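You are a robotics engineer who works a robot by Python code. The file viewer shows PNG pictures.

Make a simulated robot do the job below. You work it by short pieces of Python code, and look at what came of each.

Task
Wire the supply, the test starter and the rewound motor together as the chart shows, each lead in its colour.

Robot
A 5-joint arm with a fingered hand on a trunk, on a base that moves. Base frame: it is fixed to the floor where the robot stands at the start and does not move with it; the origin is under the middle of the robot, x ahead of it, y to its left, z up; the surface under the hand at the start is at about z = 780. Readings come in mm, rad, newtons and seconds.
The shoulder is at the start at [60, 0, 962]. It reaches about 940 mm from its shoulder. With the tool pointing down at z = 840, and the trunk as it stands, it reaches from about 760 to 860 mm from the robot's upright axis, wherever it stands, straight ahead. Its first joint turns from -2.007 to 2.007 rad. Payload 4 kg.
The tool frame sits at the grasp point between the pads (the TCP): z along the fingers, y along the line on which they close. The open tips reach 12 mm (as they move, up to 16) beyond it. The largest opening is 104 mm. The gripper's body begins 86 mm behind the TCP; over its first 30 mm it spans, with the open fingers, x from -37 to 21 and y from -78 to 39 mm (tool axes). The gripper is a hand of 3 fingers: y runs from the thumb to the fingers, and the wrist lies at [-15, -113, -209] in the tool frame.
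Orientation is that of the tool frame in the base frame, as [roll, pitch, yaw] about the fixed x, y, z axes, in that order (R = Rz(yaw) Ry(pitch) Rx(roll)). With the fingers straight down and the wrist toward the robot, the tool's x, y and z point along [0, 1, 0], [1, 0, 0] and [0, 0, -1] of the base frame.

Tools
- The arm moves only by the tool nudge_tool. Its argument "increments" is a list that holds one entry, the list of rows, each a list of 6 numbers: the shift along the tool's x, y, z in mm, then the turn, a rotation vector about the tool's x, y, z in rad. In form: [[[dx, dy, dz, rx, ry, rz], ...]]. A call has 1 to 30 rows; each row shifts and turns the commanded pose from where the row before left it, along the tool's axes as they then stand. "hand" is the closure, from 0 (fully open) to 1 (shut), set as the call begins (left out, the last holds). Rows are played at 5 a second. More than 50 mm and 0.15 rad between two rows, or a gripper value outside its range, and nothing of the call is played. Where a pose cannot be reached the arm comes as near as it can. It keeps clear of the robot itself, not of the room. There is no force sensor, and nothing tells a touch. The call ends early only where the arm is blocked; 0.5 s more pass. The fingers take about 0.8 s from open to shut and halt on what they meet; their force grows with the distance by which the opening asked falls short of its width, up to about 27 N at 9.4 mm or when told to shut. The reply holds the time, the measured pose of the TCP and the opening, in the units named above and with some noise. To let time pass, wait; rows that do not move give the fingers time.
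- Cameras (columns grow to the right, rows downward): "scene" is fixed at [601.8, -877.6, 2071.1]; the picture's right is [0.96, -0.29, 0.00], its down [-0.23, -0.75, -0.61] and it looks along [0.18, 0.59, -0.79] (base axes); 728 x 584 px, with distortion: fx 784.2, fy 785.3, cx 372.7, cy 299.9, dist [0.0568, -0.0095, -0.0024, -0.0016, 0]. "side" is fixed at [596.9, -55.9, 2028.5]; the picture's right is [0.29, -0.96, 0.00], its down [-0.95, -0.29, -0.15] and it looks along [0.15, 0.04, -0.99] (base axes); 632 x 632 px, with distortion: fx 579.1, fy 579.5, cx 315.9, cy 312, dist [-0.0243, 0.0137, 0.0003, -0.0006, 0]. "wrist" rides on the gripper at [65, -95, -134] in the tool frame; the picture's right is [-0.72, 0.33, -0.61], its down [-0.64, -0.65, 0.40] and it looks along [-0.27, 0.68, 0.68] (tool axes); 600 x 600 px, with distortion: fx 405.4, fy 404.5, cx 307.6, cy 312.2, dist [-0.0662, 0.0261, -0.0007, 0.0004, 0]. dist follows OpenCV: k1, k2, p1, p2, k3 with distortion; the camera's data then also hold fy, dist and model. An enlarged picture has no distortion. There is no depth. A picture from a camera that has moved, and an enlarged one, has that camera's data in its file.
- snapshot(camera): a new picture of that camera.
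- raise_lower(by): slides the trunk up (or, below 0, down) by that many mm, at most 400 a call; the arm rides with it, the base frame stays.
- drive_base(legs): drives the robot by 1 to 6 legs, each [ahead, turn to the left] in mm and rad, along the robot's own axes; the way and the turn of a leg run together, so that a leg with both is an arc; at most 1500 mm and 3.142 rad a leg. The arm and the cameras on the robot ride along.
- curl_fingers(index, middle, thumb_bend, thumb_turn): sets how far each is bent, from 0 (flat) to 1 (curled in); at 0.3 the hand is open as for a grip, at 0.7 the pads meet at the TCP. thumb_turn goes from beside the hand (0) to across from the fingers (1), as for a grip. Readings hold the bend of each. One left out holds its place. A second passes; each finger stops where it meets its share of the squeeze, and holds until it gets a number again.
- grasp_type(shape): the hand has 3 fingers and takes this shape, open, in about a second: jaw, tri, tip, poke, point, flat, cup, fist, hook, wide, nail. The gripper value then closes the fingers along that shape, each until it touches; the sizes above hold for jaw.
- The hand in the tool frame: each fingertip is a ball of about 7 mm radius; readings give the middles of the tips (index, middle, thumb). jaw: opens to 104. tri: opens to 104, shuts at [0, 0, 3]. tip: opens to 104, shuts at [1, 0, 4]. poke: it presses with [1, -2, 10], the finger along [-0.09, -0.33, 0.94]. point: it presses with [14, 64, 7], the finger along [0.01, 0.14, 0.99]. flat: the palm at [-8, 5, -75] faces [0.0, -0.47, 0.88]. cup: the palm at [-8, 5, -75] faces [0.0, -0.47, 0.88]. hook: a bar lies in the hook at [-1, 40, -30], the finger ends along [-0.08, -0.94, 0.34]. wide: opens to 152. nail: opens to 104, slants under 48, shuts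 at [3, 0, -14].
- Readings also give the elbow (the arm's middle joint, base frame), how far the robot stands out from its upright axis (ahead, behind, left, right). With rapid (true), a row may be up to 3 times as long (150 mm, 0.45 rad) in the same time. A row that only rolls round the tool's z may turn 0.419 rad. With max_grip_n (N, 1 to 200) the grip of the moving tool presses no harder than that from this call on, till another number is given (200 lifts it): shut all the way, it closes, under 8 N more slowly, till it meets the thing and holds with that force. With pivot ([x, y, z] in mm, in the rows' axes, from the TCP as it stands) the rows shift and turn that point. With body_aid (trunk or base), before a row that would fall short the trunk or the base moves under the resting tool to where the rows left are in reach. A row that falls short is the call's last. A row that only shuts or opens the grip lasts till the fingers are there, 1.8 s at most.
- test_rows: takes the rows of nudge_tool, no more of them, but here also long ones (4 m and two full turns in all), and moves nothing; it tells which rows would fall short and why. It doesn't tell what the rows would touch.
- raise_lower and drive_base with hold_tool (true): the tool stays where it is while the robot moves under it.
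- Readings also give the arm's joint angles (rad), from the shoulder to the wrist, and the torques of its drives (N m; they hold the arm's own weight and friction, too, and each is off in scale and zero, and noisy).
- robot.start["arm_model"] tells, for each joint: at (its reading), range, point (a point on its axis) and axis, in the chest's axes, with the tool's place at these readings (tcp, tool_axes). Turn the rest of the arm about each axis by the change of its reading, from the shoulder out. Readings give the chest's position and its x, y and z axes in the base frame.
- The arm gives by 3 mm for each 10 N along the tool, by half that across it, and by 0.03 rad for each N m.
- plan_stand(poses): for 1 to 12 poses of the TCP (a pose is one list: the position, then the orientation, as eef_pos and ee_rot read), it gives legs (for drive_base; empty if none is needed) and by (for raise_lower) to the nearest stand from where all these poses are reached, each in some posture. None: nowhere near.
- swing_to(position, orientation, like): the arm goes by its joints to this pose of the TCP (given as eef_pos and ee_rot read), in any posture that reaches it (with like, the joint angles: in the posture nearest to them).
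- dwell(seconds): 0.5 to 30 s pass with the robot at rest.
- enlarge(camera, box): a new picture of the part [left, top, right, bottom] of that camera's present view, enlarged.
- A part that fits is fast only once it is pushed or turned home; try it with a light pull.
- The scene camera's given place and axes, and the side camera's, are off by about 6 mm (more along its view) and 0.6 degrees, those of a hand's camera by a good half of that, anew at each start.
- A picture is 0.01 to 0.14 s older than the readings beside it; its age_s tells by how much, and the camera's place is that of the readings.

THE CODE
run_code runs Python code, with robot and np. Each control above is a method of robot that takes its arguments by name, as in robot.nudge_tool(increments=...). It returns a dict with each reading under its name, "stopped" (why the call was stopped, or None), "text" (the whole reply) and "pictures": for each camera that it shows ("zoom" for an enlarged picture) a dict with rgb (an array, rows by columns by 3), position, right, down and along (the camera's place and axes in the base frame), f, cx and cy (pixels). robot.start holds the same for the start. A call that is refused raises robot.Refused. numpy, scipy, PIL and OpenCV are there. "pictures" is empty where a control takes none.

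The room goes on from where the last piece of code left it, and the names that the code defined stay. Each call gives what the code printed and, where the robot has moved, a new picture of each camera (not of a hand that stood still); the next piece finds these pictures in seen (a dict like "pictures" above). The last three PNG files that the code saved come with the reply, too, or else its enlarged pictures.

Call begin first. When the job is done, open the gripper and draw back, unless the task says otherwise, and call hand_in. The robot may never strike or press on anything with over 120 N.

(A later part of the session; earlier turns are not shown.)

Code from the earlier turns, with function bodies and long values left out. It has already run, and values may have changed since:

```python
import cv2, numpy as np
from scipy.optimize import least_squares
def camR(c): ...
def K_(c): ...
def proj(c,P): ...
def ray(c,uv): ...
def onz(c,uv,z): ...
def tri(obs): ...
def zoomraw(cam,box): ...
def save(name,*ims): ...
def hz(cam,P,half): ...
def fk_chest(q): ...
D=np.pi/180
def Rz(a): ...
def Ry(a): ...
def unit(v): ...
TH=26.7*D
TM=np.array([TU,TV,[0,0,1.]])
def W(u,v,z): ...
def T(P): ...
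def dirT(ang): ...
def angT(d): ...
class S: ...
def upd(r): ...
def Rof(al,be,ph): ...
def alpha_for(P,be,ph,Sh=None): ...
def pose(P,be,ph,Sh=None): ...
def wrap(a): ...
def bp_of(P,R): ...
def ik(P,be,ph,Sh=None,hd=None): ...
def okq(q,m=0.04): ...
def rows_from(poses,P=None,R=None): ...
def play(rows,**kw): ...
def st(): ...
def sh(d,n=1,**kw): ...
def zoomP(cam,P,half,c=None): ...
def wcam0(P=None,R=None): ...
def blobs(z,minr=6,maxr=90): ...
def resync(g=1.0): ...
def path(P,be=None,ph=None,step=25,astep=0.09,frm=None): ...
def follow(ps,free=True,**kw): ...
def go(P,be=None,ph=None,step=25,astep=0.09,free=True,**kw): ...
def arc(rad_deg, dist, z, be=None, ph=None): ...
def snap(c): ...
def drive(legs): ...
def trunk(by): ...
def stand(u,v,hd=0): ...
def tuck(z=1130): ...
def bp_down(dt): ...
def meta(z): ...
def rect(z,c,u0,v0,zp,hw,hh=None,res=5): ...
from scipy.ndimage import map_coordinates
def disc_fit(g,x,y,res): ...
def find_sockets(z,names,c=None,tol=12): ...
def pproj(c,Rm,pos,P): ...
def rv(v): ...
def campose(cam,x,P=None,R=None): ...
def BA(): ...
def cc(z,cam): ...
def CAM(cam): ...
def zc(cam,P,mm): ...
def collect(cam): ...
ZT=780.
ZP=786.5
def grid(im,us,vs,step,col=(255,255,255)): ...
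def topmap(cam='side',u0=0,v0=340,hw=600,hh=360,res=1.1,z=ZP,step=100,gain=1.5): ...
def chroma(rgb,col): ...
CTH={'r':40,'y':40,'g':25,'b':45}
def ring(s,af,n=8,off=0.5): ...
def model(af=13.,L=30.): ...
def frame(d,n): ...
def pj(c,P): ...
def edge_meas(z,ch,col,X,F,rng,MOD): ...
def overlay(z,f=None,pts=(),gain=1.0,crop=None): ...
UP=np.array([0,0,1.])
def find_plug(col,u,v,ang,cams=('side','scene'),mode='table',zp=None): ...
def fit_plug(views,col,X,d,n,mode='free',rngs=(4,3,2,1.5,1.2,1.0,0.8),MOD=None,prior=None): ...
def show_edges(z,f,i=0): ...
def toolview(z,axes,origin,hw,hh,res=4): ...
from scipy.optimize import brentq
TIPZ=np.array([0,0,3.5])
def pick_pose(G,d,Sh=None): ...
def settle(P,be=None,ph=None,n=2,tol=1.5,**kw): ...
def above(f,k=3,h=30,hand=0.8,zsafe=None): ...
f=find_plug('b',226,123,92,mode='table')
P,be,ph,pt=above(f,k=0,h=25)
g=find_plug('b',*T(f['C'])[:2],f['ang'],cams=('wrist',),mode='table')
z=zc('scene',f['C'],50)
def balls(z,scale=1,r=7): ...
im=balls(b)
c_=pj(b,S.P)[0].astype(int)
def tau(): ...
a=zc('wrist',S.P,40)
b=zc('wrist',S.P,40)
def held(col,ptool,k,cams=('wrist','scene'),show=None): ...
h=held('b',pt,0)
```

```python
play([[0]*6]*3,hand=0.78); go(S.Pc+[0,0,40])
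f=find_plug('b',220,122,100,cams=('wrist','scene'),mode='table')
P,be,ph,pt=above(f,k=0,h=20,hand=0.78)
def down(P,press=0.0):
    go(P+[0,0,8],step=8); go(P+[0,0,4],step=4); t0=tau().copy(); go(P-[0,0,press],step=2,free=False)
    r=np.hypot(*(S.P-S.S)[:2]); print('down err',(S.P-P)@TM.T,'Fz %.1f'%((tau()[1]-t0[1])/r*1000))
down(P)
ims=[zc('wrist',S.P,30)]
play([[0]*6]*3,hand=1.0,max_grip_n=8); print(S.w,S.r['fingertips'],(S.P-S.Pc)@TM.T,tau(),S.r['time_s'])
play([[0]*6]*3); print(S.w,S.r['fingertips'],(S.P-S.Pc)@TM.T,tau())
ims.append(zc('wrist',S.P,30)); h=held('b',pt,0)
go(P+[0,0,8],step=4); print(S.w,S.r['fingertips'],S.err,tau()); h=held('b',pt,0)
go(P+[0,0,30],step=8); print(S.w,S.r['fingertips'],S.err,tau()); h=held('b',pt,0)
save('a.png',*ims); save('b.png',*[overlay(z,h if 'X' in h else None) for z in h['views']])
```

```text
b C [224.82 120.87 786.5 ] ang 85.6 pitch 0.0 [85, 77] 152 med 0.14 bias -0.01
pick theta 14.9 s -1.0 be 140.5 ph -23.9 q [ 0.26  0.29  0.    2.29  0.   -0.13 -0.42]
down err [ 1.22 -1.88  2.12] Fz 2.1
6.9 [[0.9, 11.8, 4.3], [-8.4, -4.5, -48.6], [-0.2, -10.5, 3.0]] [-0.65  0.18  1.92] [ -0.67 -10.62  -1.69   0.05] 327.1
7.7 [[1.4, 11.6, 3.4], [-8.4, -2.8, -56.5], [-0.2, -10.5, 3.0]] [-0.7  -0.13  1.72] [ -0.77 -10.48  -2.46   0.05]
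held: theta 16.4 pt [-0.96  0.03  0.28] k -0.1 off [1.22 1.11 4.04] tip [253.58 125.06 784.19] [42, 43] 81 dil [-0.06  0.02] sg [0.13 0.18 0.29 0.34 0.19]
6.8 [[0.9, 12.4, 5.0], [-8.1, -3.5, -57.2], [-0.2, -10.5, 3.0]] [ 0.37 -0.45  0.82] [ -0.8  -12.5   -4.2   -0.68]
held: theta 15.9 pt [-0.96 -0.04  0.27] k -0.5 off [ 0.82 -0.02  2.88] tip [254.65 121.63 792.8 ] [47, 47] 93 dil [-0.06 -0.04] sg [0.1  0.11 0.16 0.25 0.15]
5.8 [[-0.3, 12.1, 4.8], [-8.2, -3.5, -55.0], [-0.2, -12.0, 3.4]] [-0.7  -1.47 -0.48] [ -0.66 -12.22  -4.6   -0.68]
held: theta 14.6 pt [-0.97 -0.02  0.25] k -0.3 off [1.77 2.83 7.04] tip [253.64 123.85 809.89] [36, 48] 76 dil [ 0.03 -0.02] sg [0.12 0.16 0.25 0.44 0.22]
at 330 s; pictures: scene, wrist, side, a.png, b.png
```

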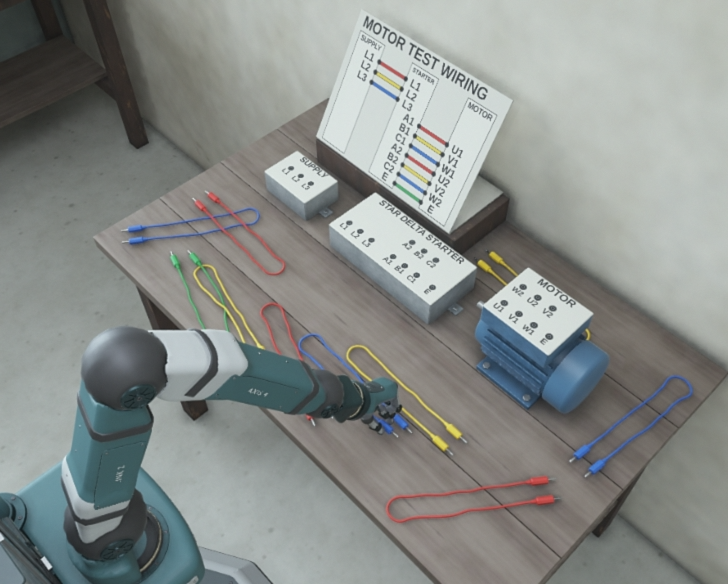

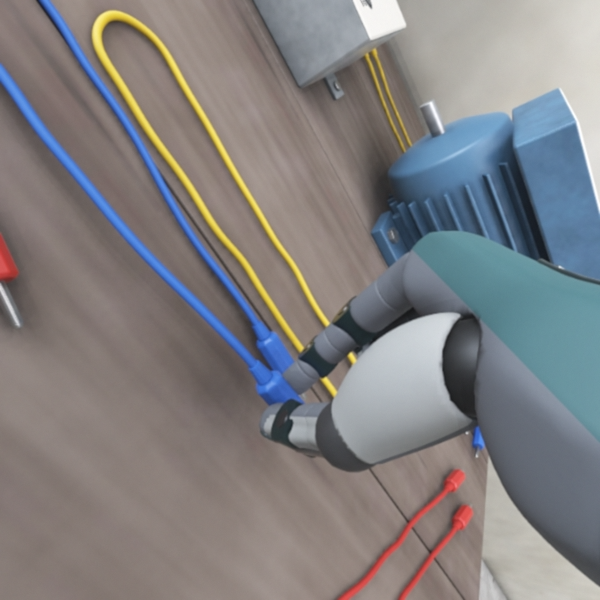

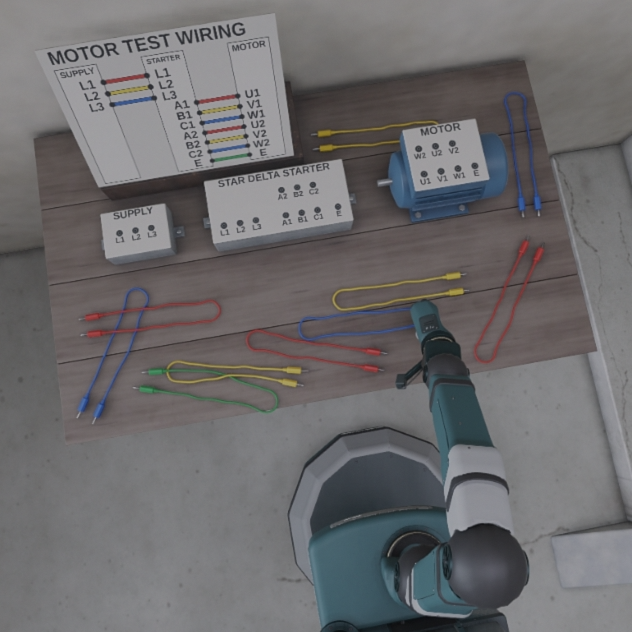

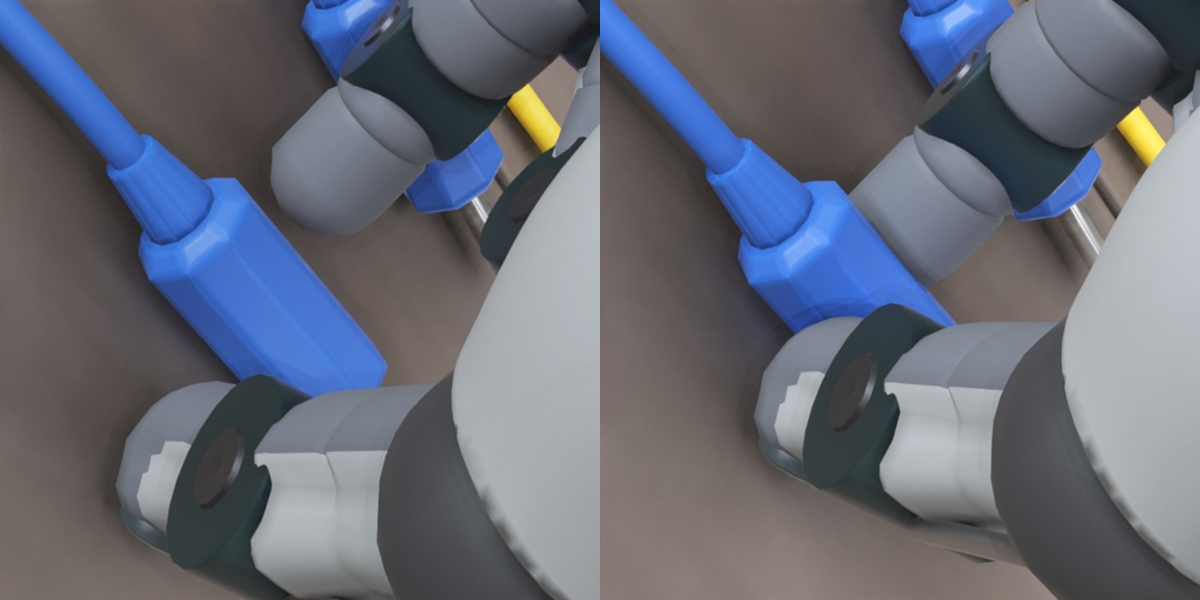

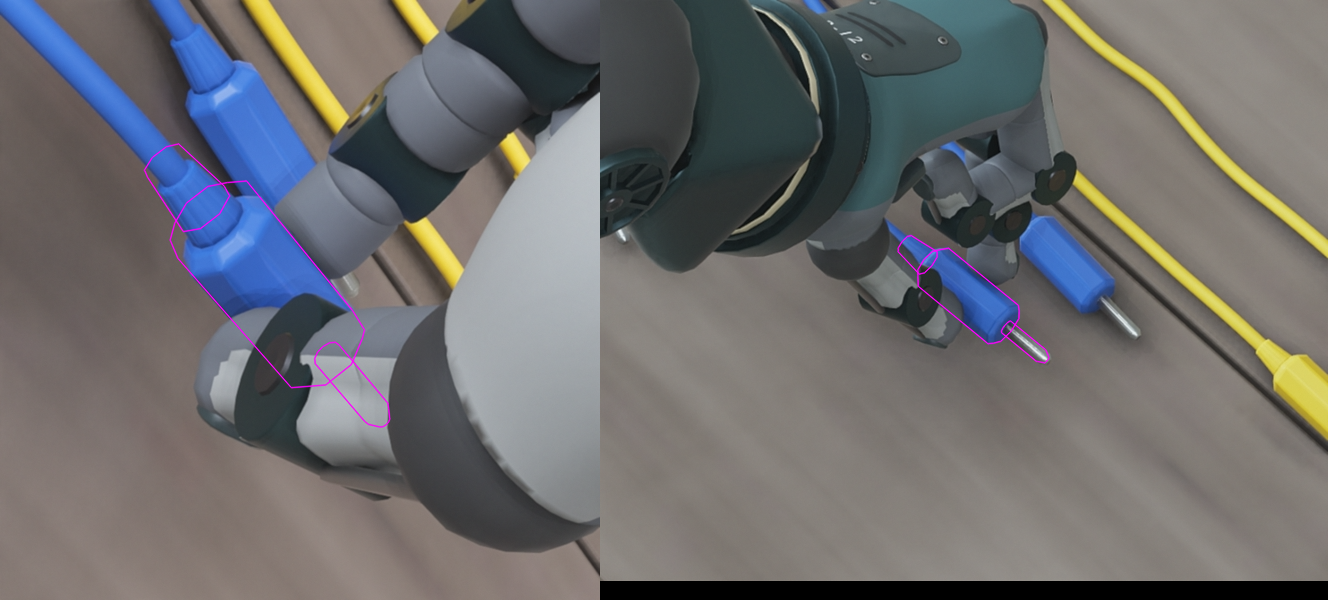

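```python
def held(col,ptool,k,cams=('wrist','scene'),off=None,rngs=(2.5,2,1.5,1.2,1.0,0.8,0.8),quiet=False):
    ptool=unit(ptool)
    if off is None:
        e=np.array([0,0,1.])-ptool*ptool[2]; off=unit(e)*2.0
    d=S.R@ptool; C=S.P+S.R@(TIPZ+off)+k*d; vs=[zc(c,C,38) for c in cams]
    P_,R_=S.P.copy(),S.R.copy()
    def prior(X,F):
        c=R_.T@(X-(15+k)*F[:,2]-P_); return np.array([(c[1]-0.0)/0.7*0.25])
    f=fit_plug(vs,col,C+15*d,d,S.R[:,1],'free',prior=prior,rngs=rngs)
    if f is None: print('no fit'); return dict(views=vs)
    f['views']=vs; f['pt']=R_.T@f['d']; f['Xt']=R_.T@(f['X']-P_); f['tt']=R_.T@(f['tip']-P_); f['Ft']=R_.T@f['F']
    f['k']=(f['Xt']-TIPZ)@f['pt']-15; f['off']=f['Xt']-TIPZ-(f['k']+15)*f['pt']
    if not quiet: print('held: theta %.1f pt'%np.degrees(np.arctan2(f['pt'][2],abs(f['pt'][0]))),f['pt'],'k %.1f'%f['k'],'off',f['off'],'tip',T(f['tip']),f['n'],f['inl'],'dil',f['dil'])
    return f
def ov(h,crop=None): return [overlay(z,h if 'X' in h else None,crop=crop) for z in h['views']]
h=held('b',pt,0,off=np.array([0.8,0,2.9]))
for i in range(2):
    upd(robot.dwell(seconds=4)); print(S.w,S.r['fingertips']); h=held('b',h['pt'],h['k'],off=h['off'])
save('a.png',*ov(h))
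go(W(200,130,880)); go(W(120,190,880),171*D,-60*D); print(S.w); st()
h=held('b',h['pt'],h['k'],off=h['off']); save('b.png',*ov(h))
```

```text
held: theta 14.6 pt [-0.97 -0.02  0.25] k -0.3 off [1.76 2.81 6.96] tip [253.64 123.88 809.96] [34, 48] 74 dil [ 0.02 -0.02]
5.8 [[-0.3, 12.1, 4.8], [-8.2, -3.5, -55.0], [-0.2, -12.0, 3.4]]
held: theta 14.5 pt [-0.97 -0.02  0.25] k -0.3 off [1.71 2.72 6.86] tip [253.59 123.6  810.23] [36, 48] 78 dil [ 0.01 -0.03]
5.8 [[-0.3, 12.1, 4.8], [-8.2, -3.5, -55.0], [-0.2, -12.0, 3.4]]
held: theta 14.7 pt [-0.97 -0.02  0.25] k -0.3 off [1.73 2.7  6.84] tip [253.6  123.61 810.18] [36, 48] 77 dil [ 0.01 -0.02]
5.8
TCP(uvz) [120.35 190.32 878.5 ] radial -0.9 be 170.8 ph -60.1 w 5.8 q [-0.01  0.48  1.58  0.92 -1.05] base [ 106.26 -396.97  964.4 ] hd -0.4 t 342.6
held: theta 12.1 pt [-0.98 -0.01  0.21] k -0.9 off [ 0.71 -0.27  3.33] tip [140.89 212.   871.78] [41, 51] 87 dil [-0.06 -0.01]
at 343 s; pictures: scene, wrist, side, a.png, b.png
```

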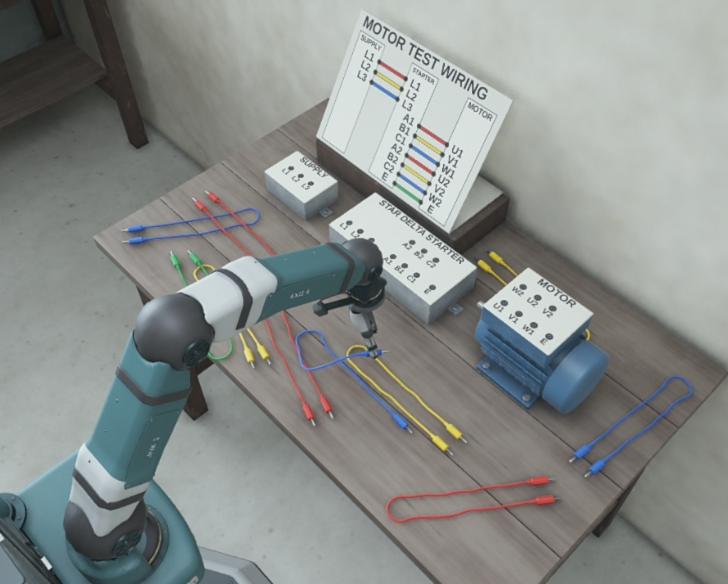

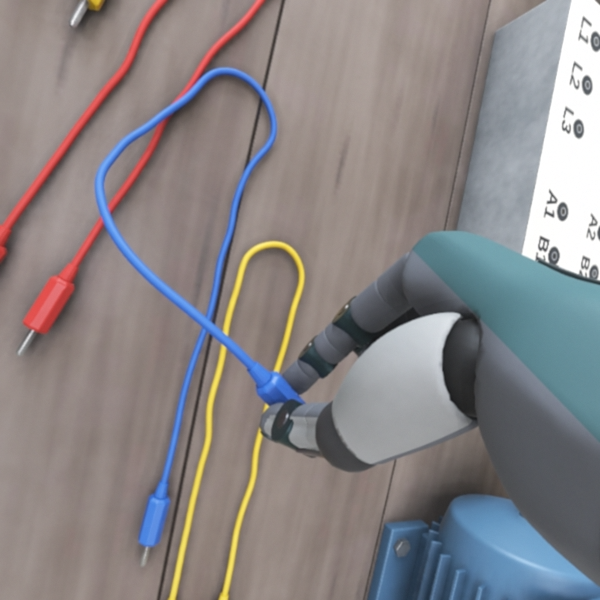

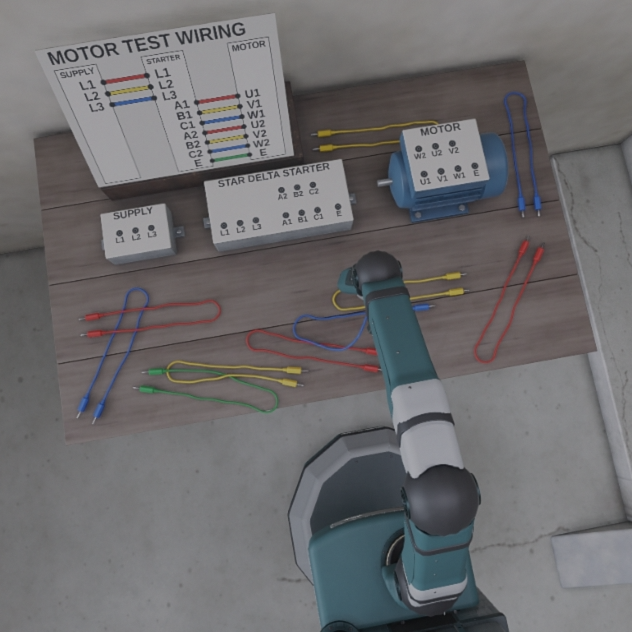

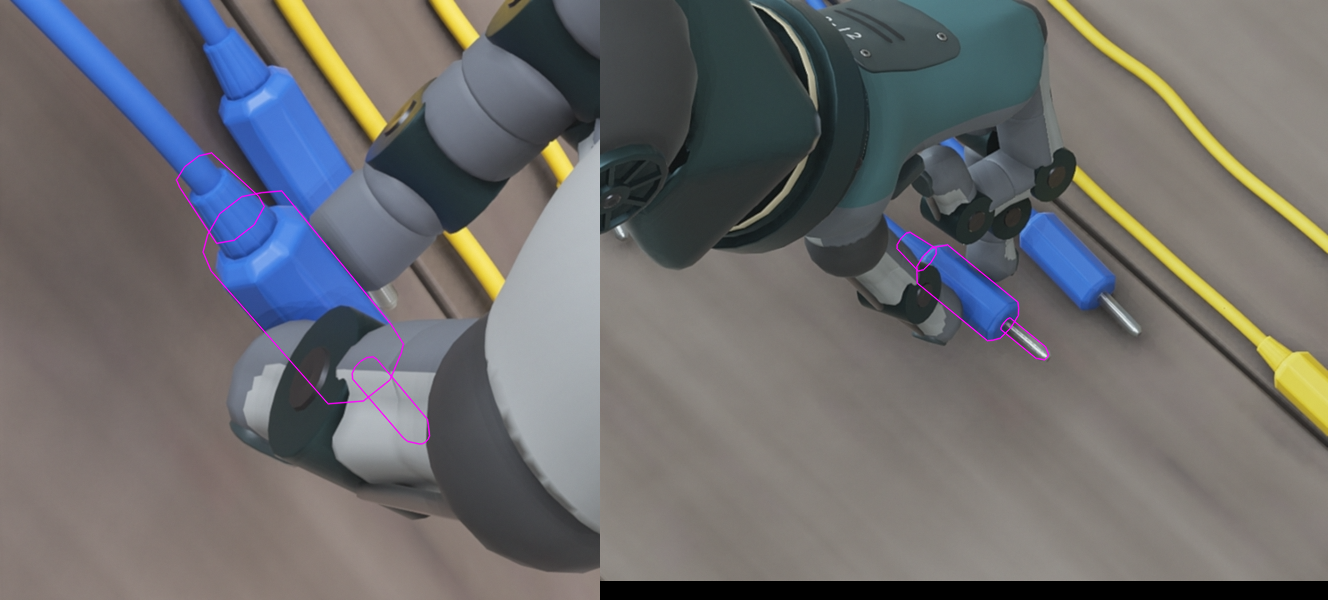

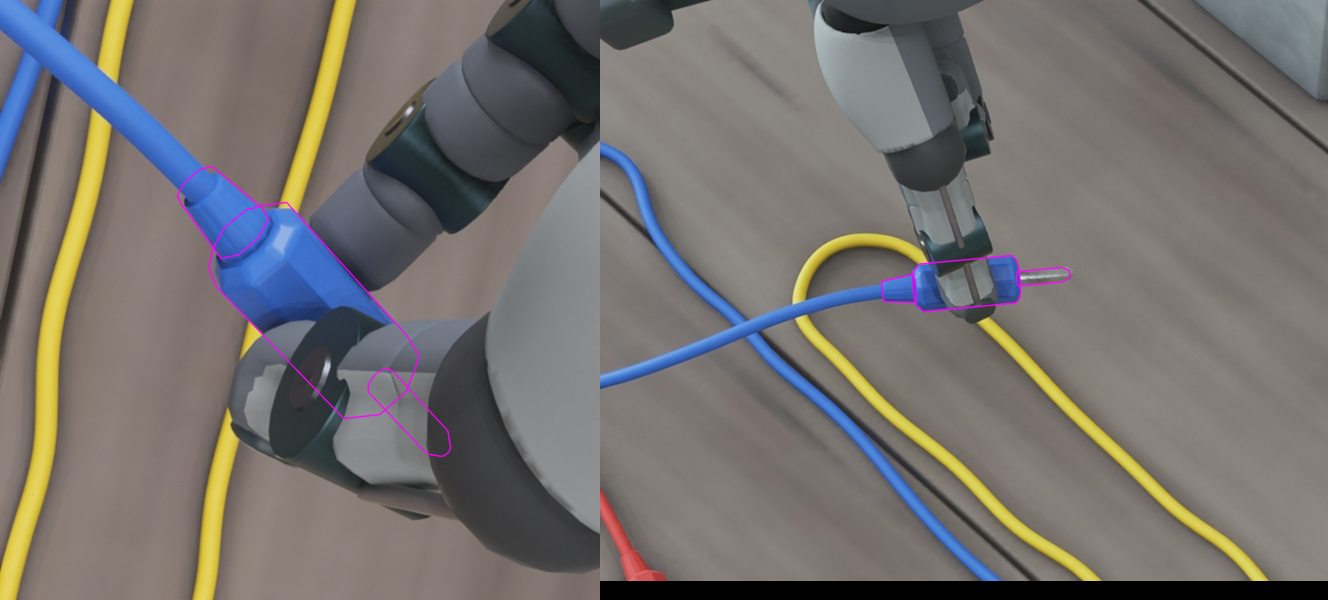

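```python
def bp_for_dir(P,ptool,dw,ph0=None):
    best=None
    for be0 in (150*D,175*D,200*D):
        for p0 in np.arange(-160,161,40)*D:
            s=least_squares(lambda x:pose(P,x[0],x[1])@ptool-dw,[be0,p0])
            be,ph=s.x[0],wrap(s.x[1])
            if s.cost<1e-6 and 100*D<be<215*D and abs(ph)<168*D and okq(ik(P,be,ph)):
                R=pose(P,be,ph); c=R[2,2]
                if best is None or c<best[0]-1e-4: best=(c,be,ph)
    return None if best is None else best[1:]
def low_z(R,half=17.5):
    pts=[([0,half,4],8.5),([0,-half,3],9),([0,half+8,-9],8.5),([0,-half-8,-16],9),([3,half+17,-30],10),([0,-half-18,-49],13),([-10,3,-30],9),([-11,32,-28],10),([65,-95,-134],28),([-15,-113,-209],55)]
    return min((R@np.array(p))[2]-r for p,r in pts)
Pp=W(-70,265,800); r_=bp_for_dir(Pp,h['pt'],dirT(-50)); print(np.array(r_)/D); be,ph=r_
R=pose(Pp,be,ph); print(R.T@-UP, low_z(R))
go(W(30,250,880),be,(ph+S.ph)/2); go(W(-70,265,860),be,ph); 
h=held('b',h['pt'],h['k'],off=h['off'],cams=('wrist',))
Pp[2]=ZT-low_z(R)+1.5; go(Pp+[0,0,10],step=12); go(Pp,step=5); print(S.err,tau()); st()
a=zc('scene',S.P,90)
play([[0]*6]*3,hand=0.78); b=zc('scene',S.P,90)
go(S.Pc+[0,0,25],step=8);go(S.Pc+[0,0,80]); save('a.png',a,b)
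```

```text
[ 169.08 -128.41]
[0.15 0.68 0.71] -23.336074182167646
held: theta 11.5 pt [-0.98  0.01  0.2 ] k 0.3 off [ 0.78 -0.03  3.83] tip [-92.2  287.65 853.22] [46] 46 dil [0.01]
[-2.45  0.46 -0.04] [ -0.87 -20.14  -5.1   -0.21]
TCP(uvz) [-72.45 265.46 804.8 ] radial -19.9 be 169.2 ph -128.2 w 5.6 q [-0.34  0.73  1.41  0.81 -2.24] base [ 106.13 -396.8   964.4 ] hd -0.4 t 349.7
at 354 s; pictures: scene, wrist, side, a.png
```

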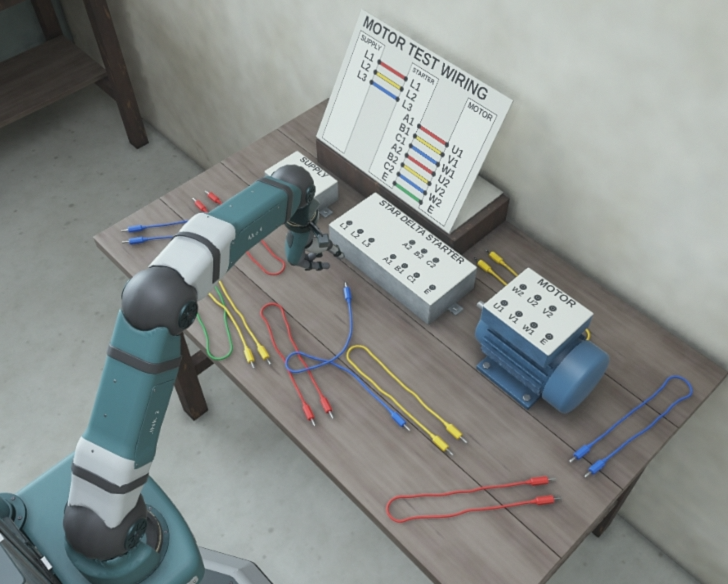

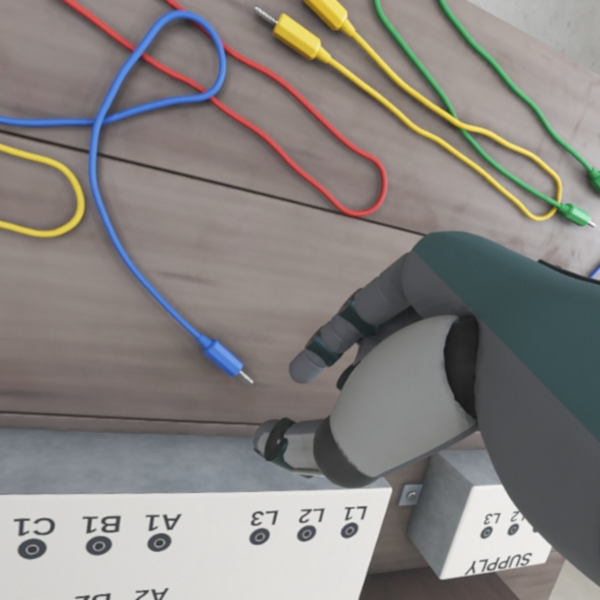

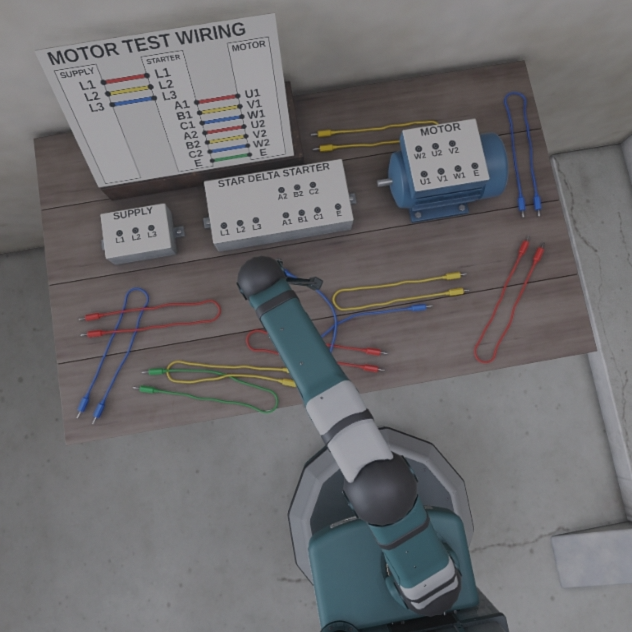

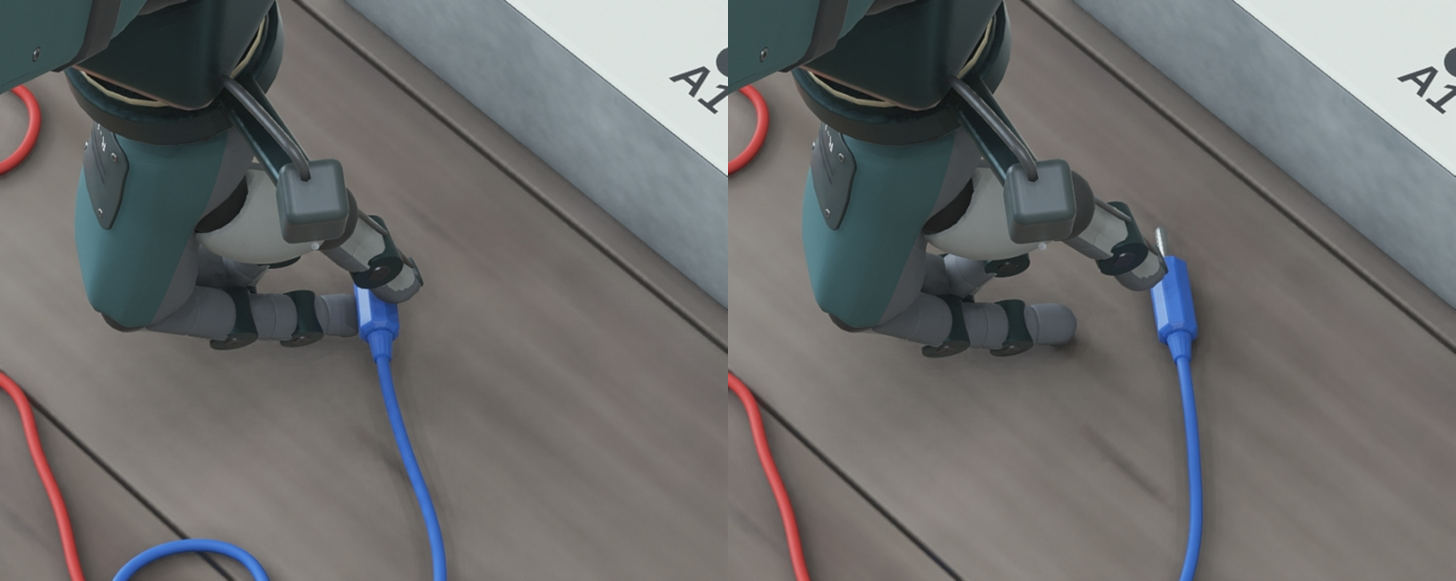

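```python
def scan(cam='side',u0=0,v0=330,hw=600,hh=360,res=1.5,z=ZP,show=True,cols='rygb'):
    out=None; nu=int(np.ceil(hw/300)); nv=int(np.ceil(hh/360))
    for i in range(nu):
        for j in range(nv):
            P=W(u0-hw+(2*i+1)*hw/nu,v0-hh+(2*j+1)*hh/nv,z); zz=zc(cam,P,max(hw/nu,hh/nv)*1.25)
            im,us,vs=rect(zz,zz,u0,v0,z,hw,hh,res)
            if out is None: out=im.copy()
            H_,W_=im.shape[:2]; sl=(slice(H_-(j+1)*H_//nv,H_-j*H_//nv),slice(i*W_//nu,(i+1)*W_//nu)); out[sl]=im[sl]
    found=[]
    for col in cols:
        m=(cv2.GaussianBlur(chroma(out,col),(0,0),0.7)>CTH[col]*(1.35 if col=='b' else 0.9)).astype(np.uint8)
        k=int(9*res)|1; o=cv2.morphologyEx(m,cv2.MORPH_OPEN,cv2.getStructuringElement(cv2.MORPH_ELLIPSE,(k,k)))
        n,lab,stt,cen=cv2.connectedComponentsWithStats(o)
        for i in range(1,n):
            A=stt[i,4]/res**2
            if not 230<A<560: continue
            ys,xs=np.nonzero(lab==i); pts=np.c_[xs,ys]-cen[i]; w,V=np.linalg.eigh(pts.T@pts/len(pts)); ax=V[:,1]
            if not 1.6<np.sqrt(w[1]/w[0])<3.3: continue
            sc_=[sum(map_coordinates(m.astype(float),[[cen[i][1]+sg*t*res*ax[1]],[cen[i][0]+sg*t*res*ax[0]]],order=1)[0] for t in range(18,30,2)) for sg in(1,-1)]
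            if sc_[0]>sc_[1]: ax=-ax
            found.append((col,round(float(us[0]+cen[i][0]/res),1),round(float(vs[0]-cen[i][1]/res),1),round(float(np.degrees(np.arctan2(ax[0],-ax[1]))),0)))
    im=grid(np.clip(out*(1.5 if cam=='side' else 1.),0,255).astype(np.uint8),us,vs,100)
    return found,cv2.resize(im,None,fx=1.0/res,fy=1.0/res,interpolation=cv2.INTER_AREA) if False else grid(cv2.resize(np.clip(out*(1.5 if cam=='side' else 1.),0,255).astype(np.uint8),None,fx=1.0/res,fy=1.0/res,interpolation=cv2.INTER_AREA),np.arange(us[0],us[-1],1.),np.arange(vs[0],vs[-1],-1.),100)
def park(side=75):
    if S.Pc[2]<1000: go([S.Pc[0],S.Pc[1],1000],step=35)
    arc(side+(TH-S.hd)/D,480,1130,135*D,0)
park(); fd,im=scan(); print(fd); save('a.png',im)
```

```text
[('r', 476.9, 250.9, 37.0), ('r', -478.4, 259.0, -90.0), ('r', 506.1, 230.0, 37.0), ('r', -477.8, 221.6, -87.0), ('r', 103.4, 82.9, 108.0), ('r', 91.2, 49.1, 109.0), ('y', 90.2, 590.8, -87.0), ('y', 88.3, 554.9, -87.0), ('y', 307.9, 215.9, 91.0), ('y', 307.1, 180.0, 91.0), ('y', -70.9, 72.2, 102.0), ('y', -84.2, 47.8, 111.0), ('g', -358.1, 118.6, -84.0), ('g', -382.4, 84.0, -73.0), ('b', 496.1, 352.8, -173.0), ('b', 531.8, 349.1, -173.0), ('b', -61.4, 290.9, -55.0), ('b', 219.9, 159.5, 94.0), ('b', -520.5, 76.4, -149.0), ('b', -489.1, 58.6, -147.0)]
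at 362 s; pictures: scene, wrist, side, a.png
```

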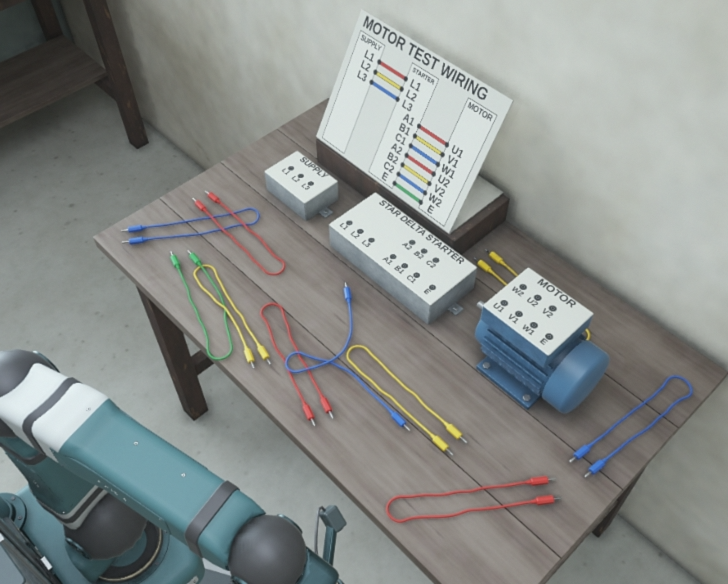

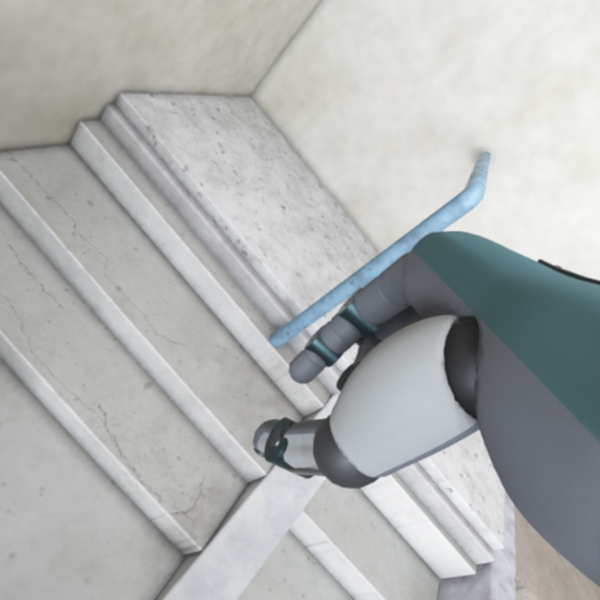

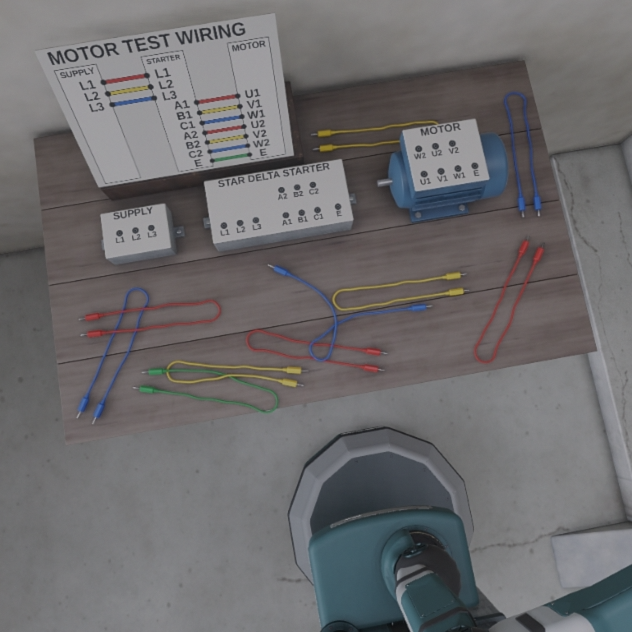

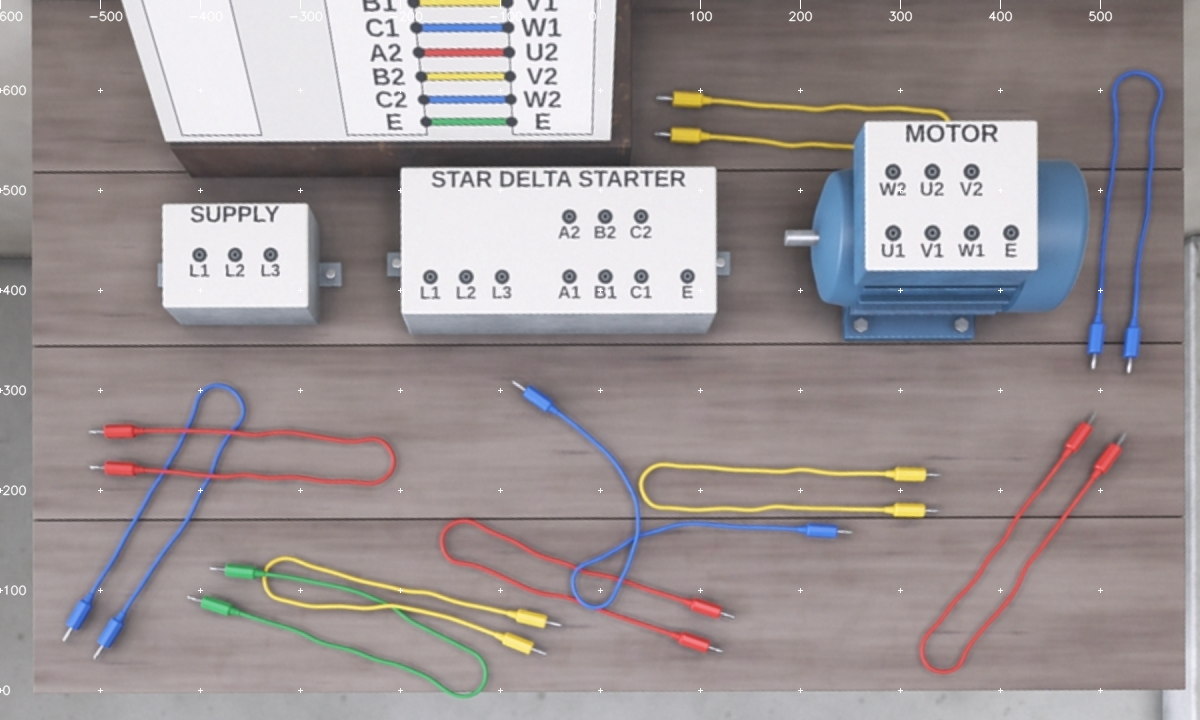

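```python
f=find_plug('y',88,555,-87,mode='table')
tuck(); stand(200,-265,0)
go(W(150,400,1080)); P,be,ph,pt=above(f,k=0,h=25,hand=0.78)
st(); g=find_plug('y',*T(f['C'])[:2],f['ang'],cams=('wrist',),mode='table')
z=zc('scene',S.P,120); save('a.png',overlay(g['views'][0],g),z)
```

```text
y C [ 86.15 554.36 786.5 ] ang -87.1 pitch 0.0 [85, 79] 161 med 0.04 bias -0.08
TCP(uvz) [ 190.53  292.25 1134.9 ] radial 0.7 be 135.1 ph 0.3 w 20.1 q [ 0.03 -0.1   1.72  0.74  0.  ] base [ 200.21 -267.82  965.7 ] hd -0.9 t 372.3
big err [-0.54  0.67  4.  ]
pick theta 7.4 s 1.0 be 142.4 ph 12.1 q [-0.1   1.04  0.    0.94  0.    0.5   0.21]
Traceback (most recent call last):
  File "code26", line 4, in <module>
    go(W(150,400,1080)); P,be,ph,pt=above(f,k=0,h=25,hand=0.78)
                                    ~~~~~^^^^^^^^^^^^^^^^^^^^^^
  File "code19", line 19, in above
    go([P[0],P[1],zs],be,ph,step=35,astep=0.12,hand=hand); settle(P+[0,0,h]); return P,be,ph,pt
    ~~^^^^^^^^^^^^^^^^^^^^^^^^^^^^^^^^^^^^^^^^^^^^^^^^^^^
  File "code9", line 31, in go
    return follow(path(P,be,ph,step,astep),free,**kw)
                  ~~~~^^^^^^^^^^^^^^^^^^^^
  File "code9", line 15, in path
    if not okq(q,0.0): raise Exception('unreachable %s %s'%(T(Pi),q))
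                       ^^^^^^^^^^^^^^^^^^^^^^^^^^^^^^^^^^^^^^^^^^^^^^
Exception: unreachable [  86.6   554.34 1081.2 ] None
at 374 s; pictures: scene, wrist, side, 524_zoom.png, 525_zoom.png
```

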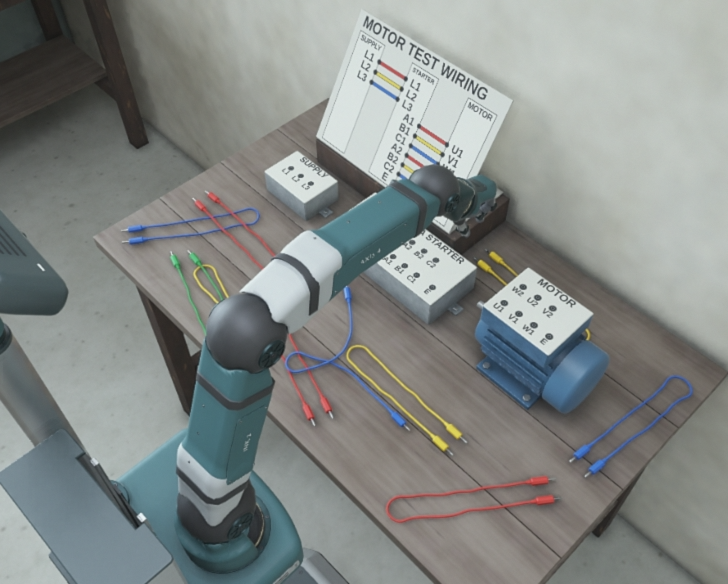

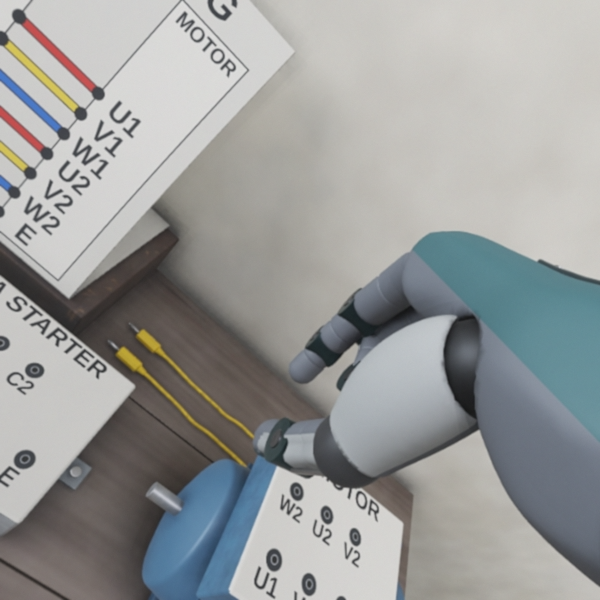

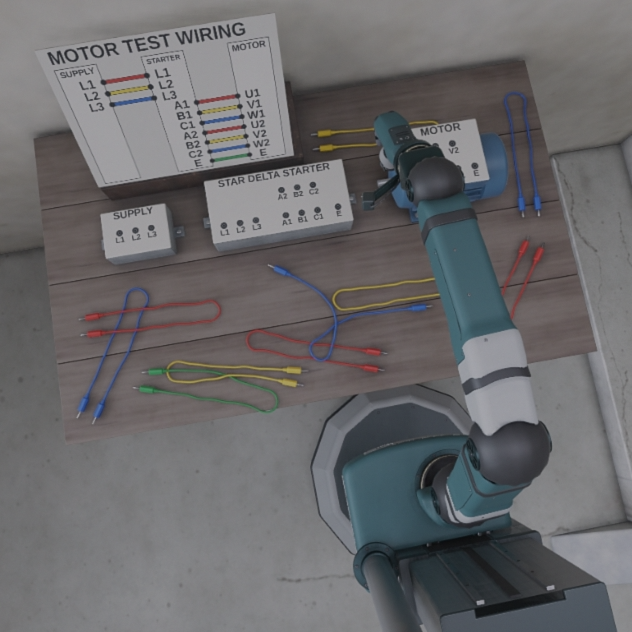

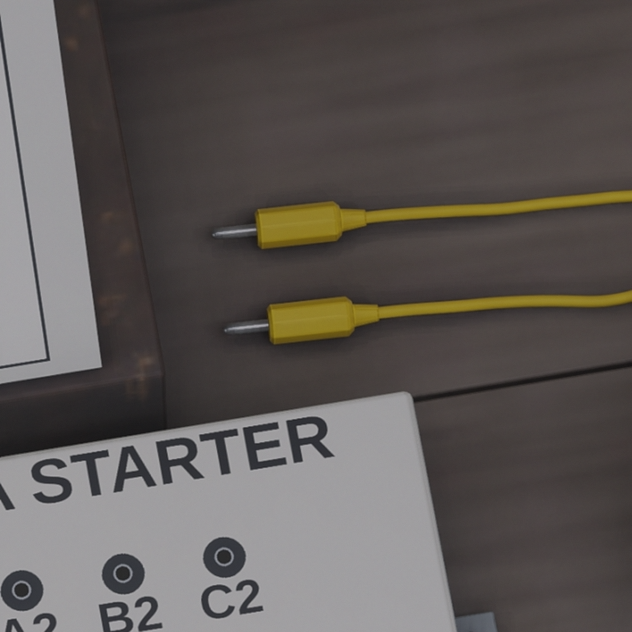

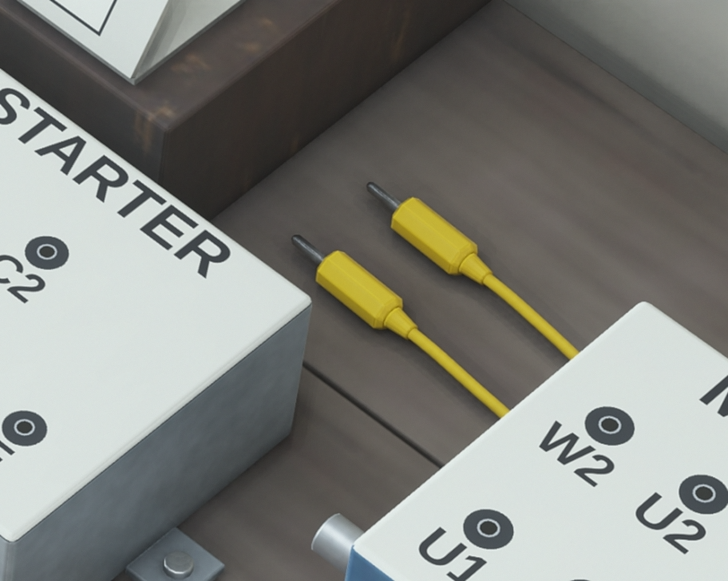

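```python
go(W(110,450,1000),142.4*D,12*D); go(W(95,520,930))
P,be,ph,pt=above(f,k=0,h=25,hand=0.78)
st(); g=find_plug('y',*T(f['C'])[:2],f['ang'],cams=('wrist',),mode='table')
z=zc('scene',S.P+[0,0,60],160); save('a.png',overlay(g['views'][0],g),z)
```

```text
pick theta 7.4 s 1.0 be 142.4 ph 12.1 q [-0.1   1.04  0.    0.95  0.    0.5   0.21]
TCP(uvz) [ 87.71 554.52 816.3 ] radial -6.7 be 142.2 ph 12.1 w 20.1 q [-0.1   1.    0.95  0.53  0.21] base [ 200.03 -267.73  965.7 ] hd -0.9 t 379.5
y C [ 87.08 554.92 786.5 ] ang -87.0 pitch 0.0 [45] 44 med 0.01 bias -0.01
at 380 s; pictures: scene, wrist, side, a.png
```

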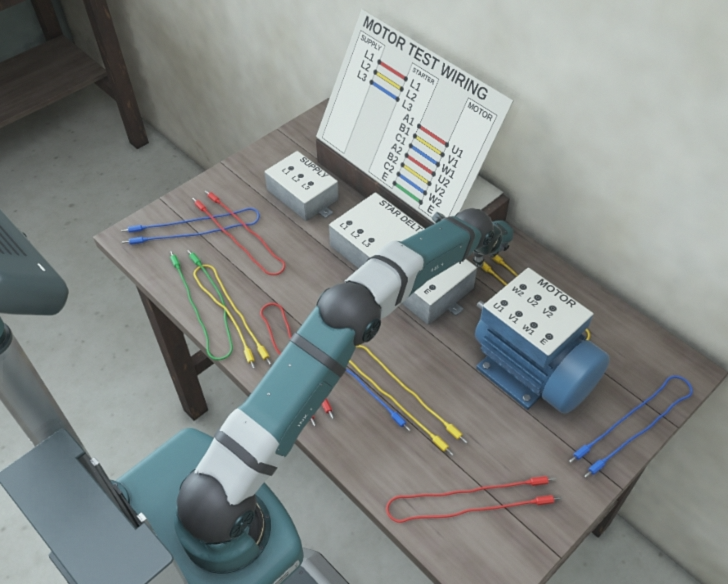

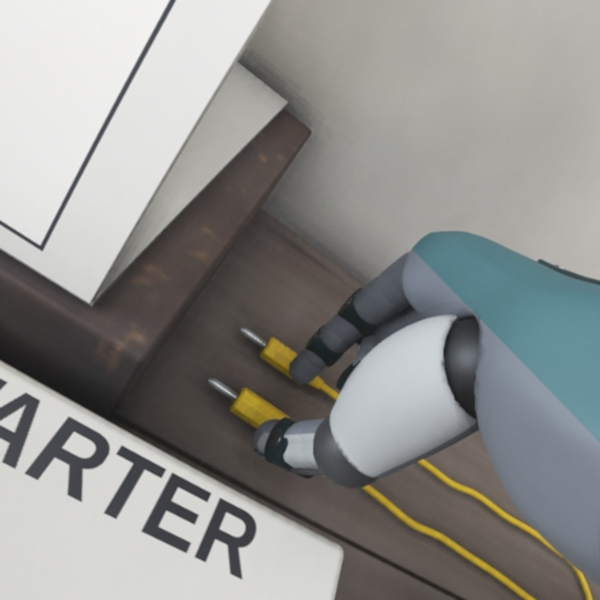

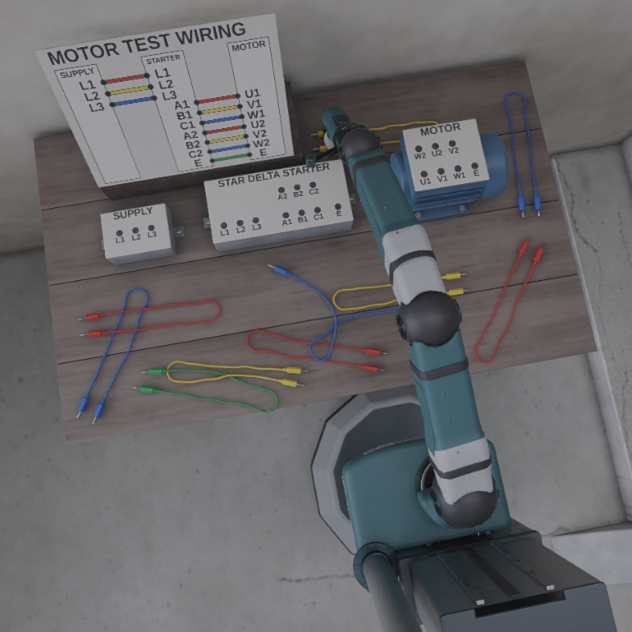

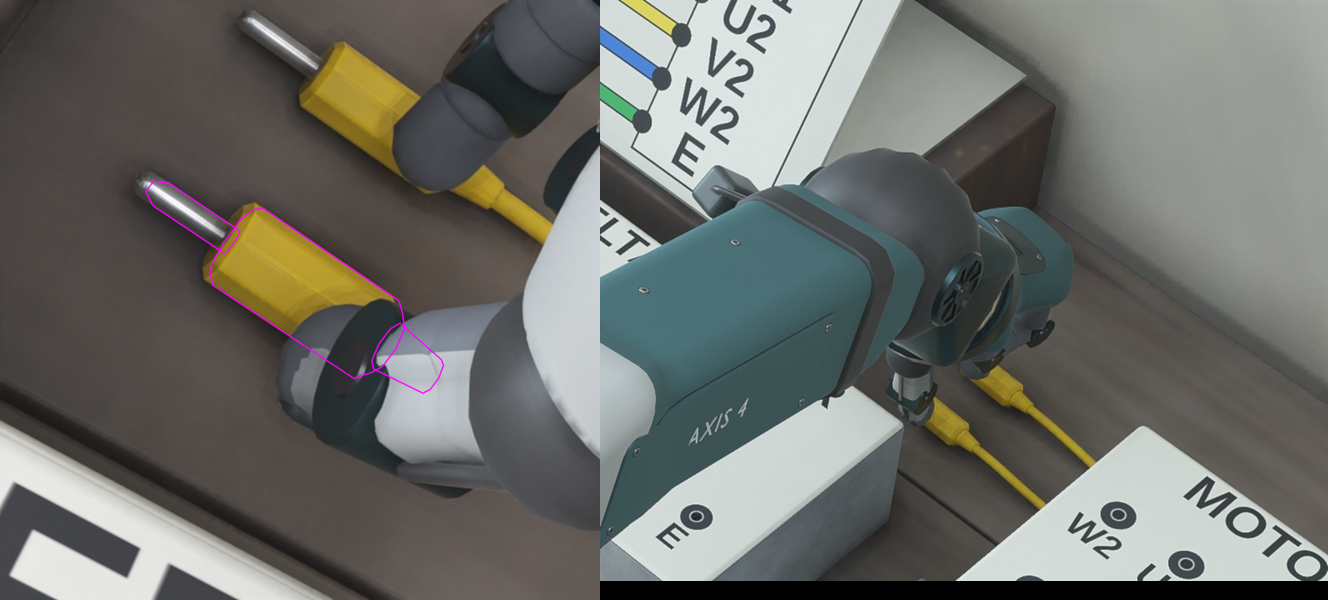

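```python
chroma_raw=chroma
def chroma(rgb,col):
    return chroma_raw(rgb,col)*150/(rgb.max(2).astype(np.float32)*0.6+60)
def grab(P,force=8,press=0.0):
    down(P,press); play([[0]*6]*4,hand=1.0,max_grip_n=force); print('grip',S.w,S.r['fingertips'])
    go(P+[0,0,8],step=4); go(P+[0,0,30],step=8); print('lifted',S.w,S.r['fingertips'])
grab(P)
h=held('y',pt,0,cams=('wrist',)); a=ov(h)[0]
go(W(130,530,930)); print(S.w); h=held('y',h['pt'],h['k'],off=h['off'],cams=('wrist',)); save('a.png',a,ov(h)[0])
```

```text
down err [0.8  0.23 1.73] Fz 2.8
grip 9.5 [[1.0, 10.5, 3.7], [-9.0, -3.1, -53.3], [0.0, -13.5, 3.6]]
lifted 7.7 [[1.0, 10.5, 3.7], [-8.9, -2.5, -58.8], [0.0, -13.5, 3.6]]
held: theta 21.7 pt [0.92 0.15 0.37] k 1.9 off [-1.45 -0.35  3.77] tip [ 56.21 560.61 805.54] [41] 34 dil [0.2]
7.7
held: theta 22.2 pt [0.91 0.16 0.37] k 2.2 off [-1.7  -0.09  4.2 ] tip [ 98.9  537.88 915.37] [42] 36 dil [0.16]
at 387 s; pictures: scene, wrist, side, a.png
```

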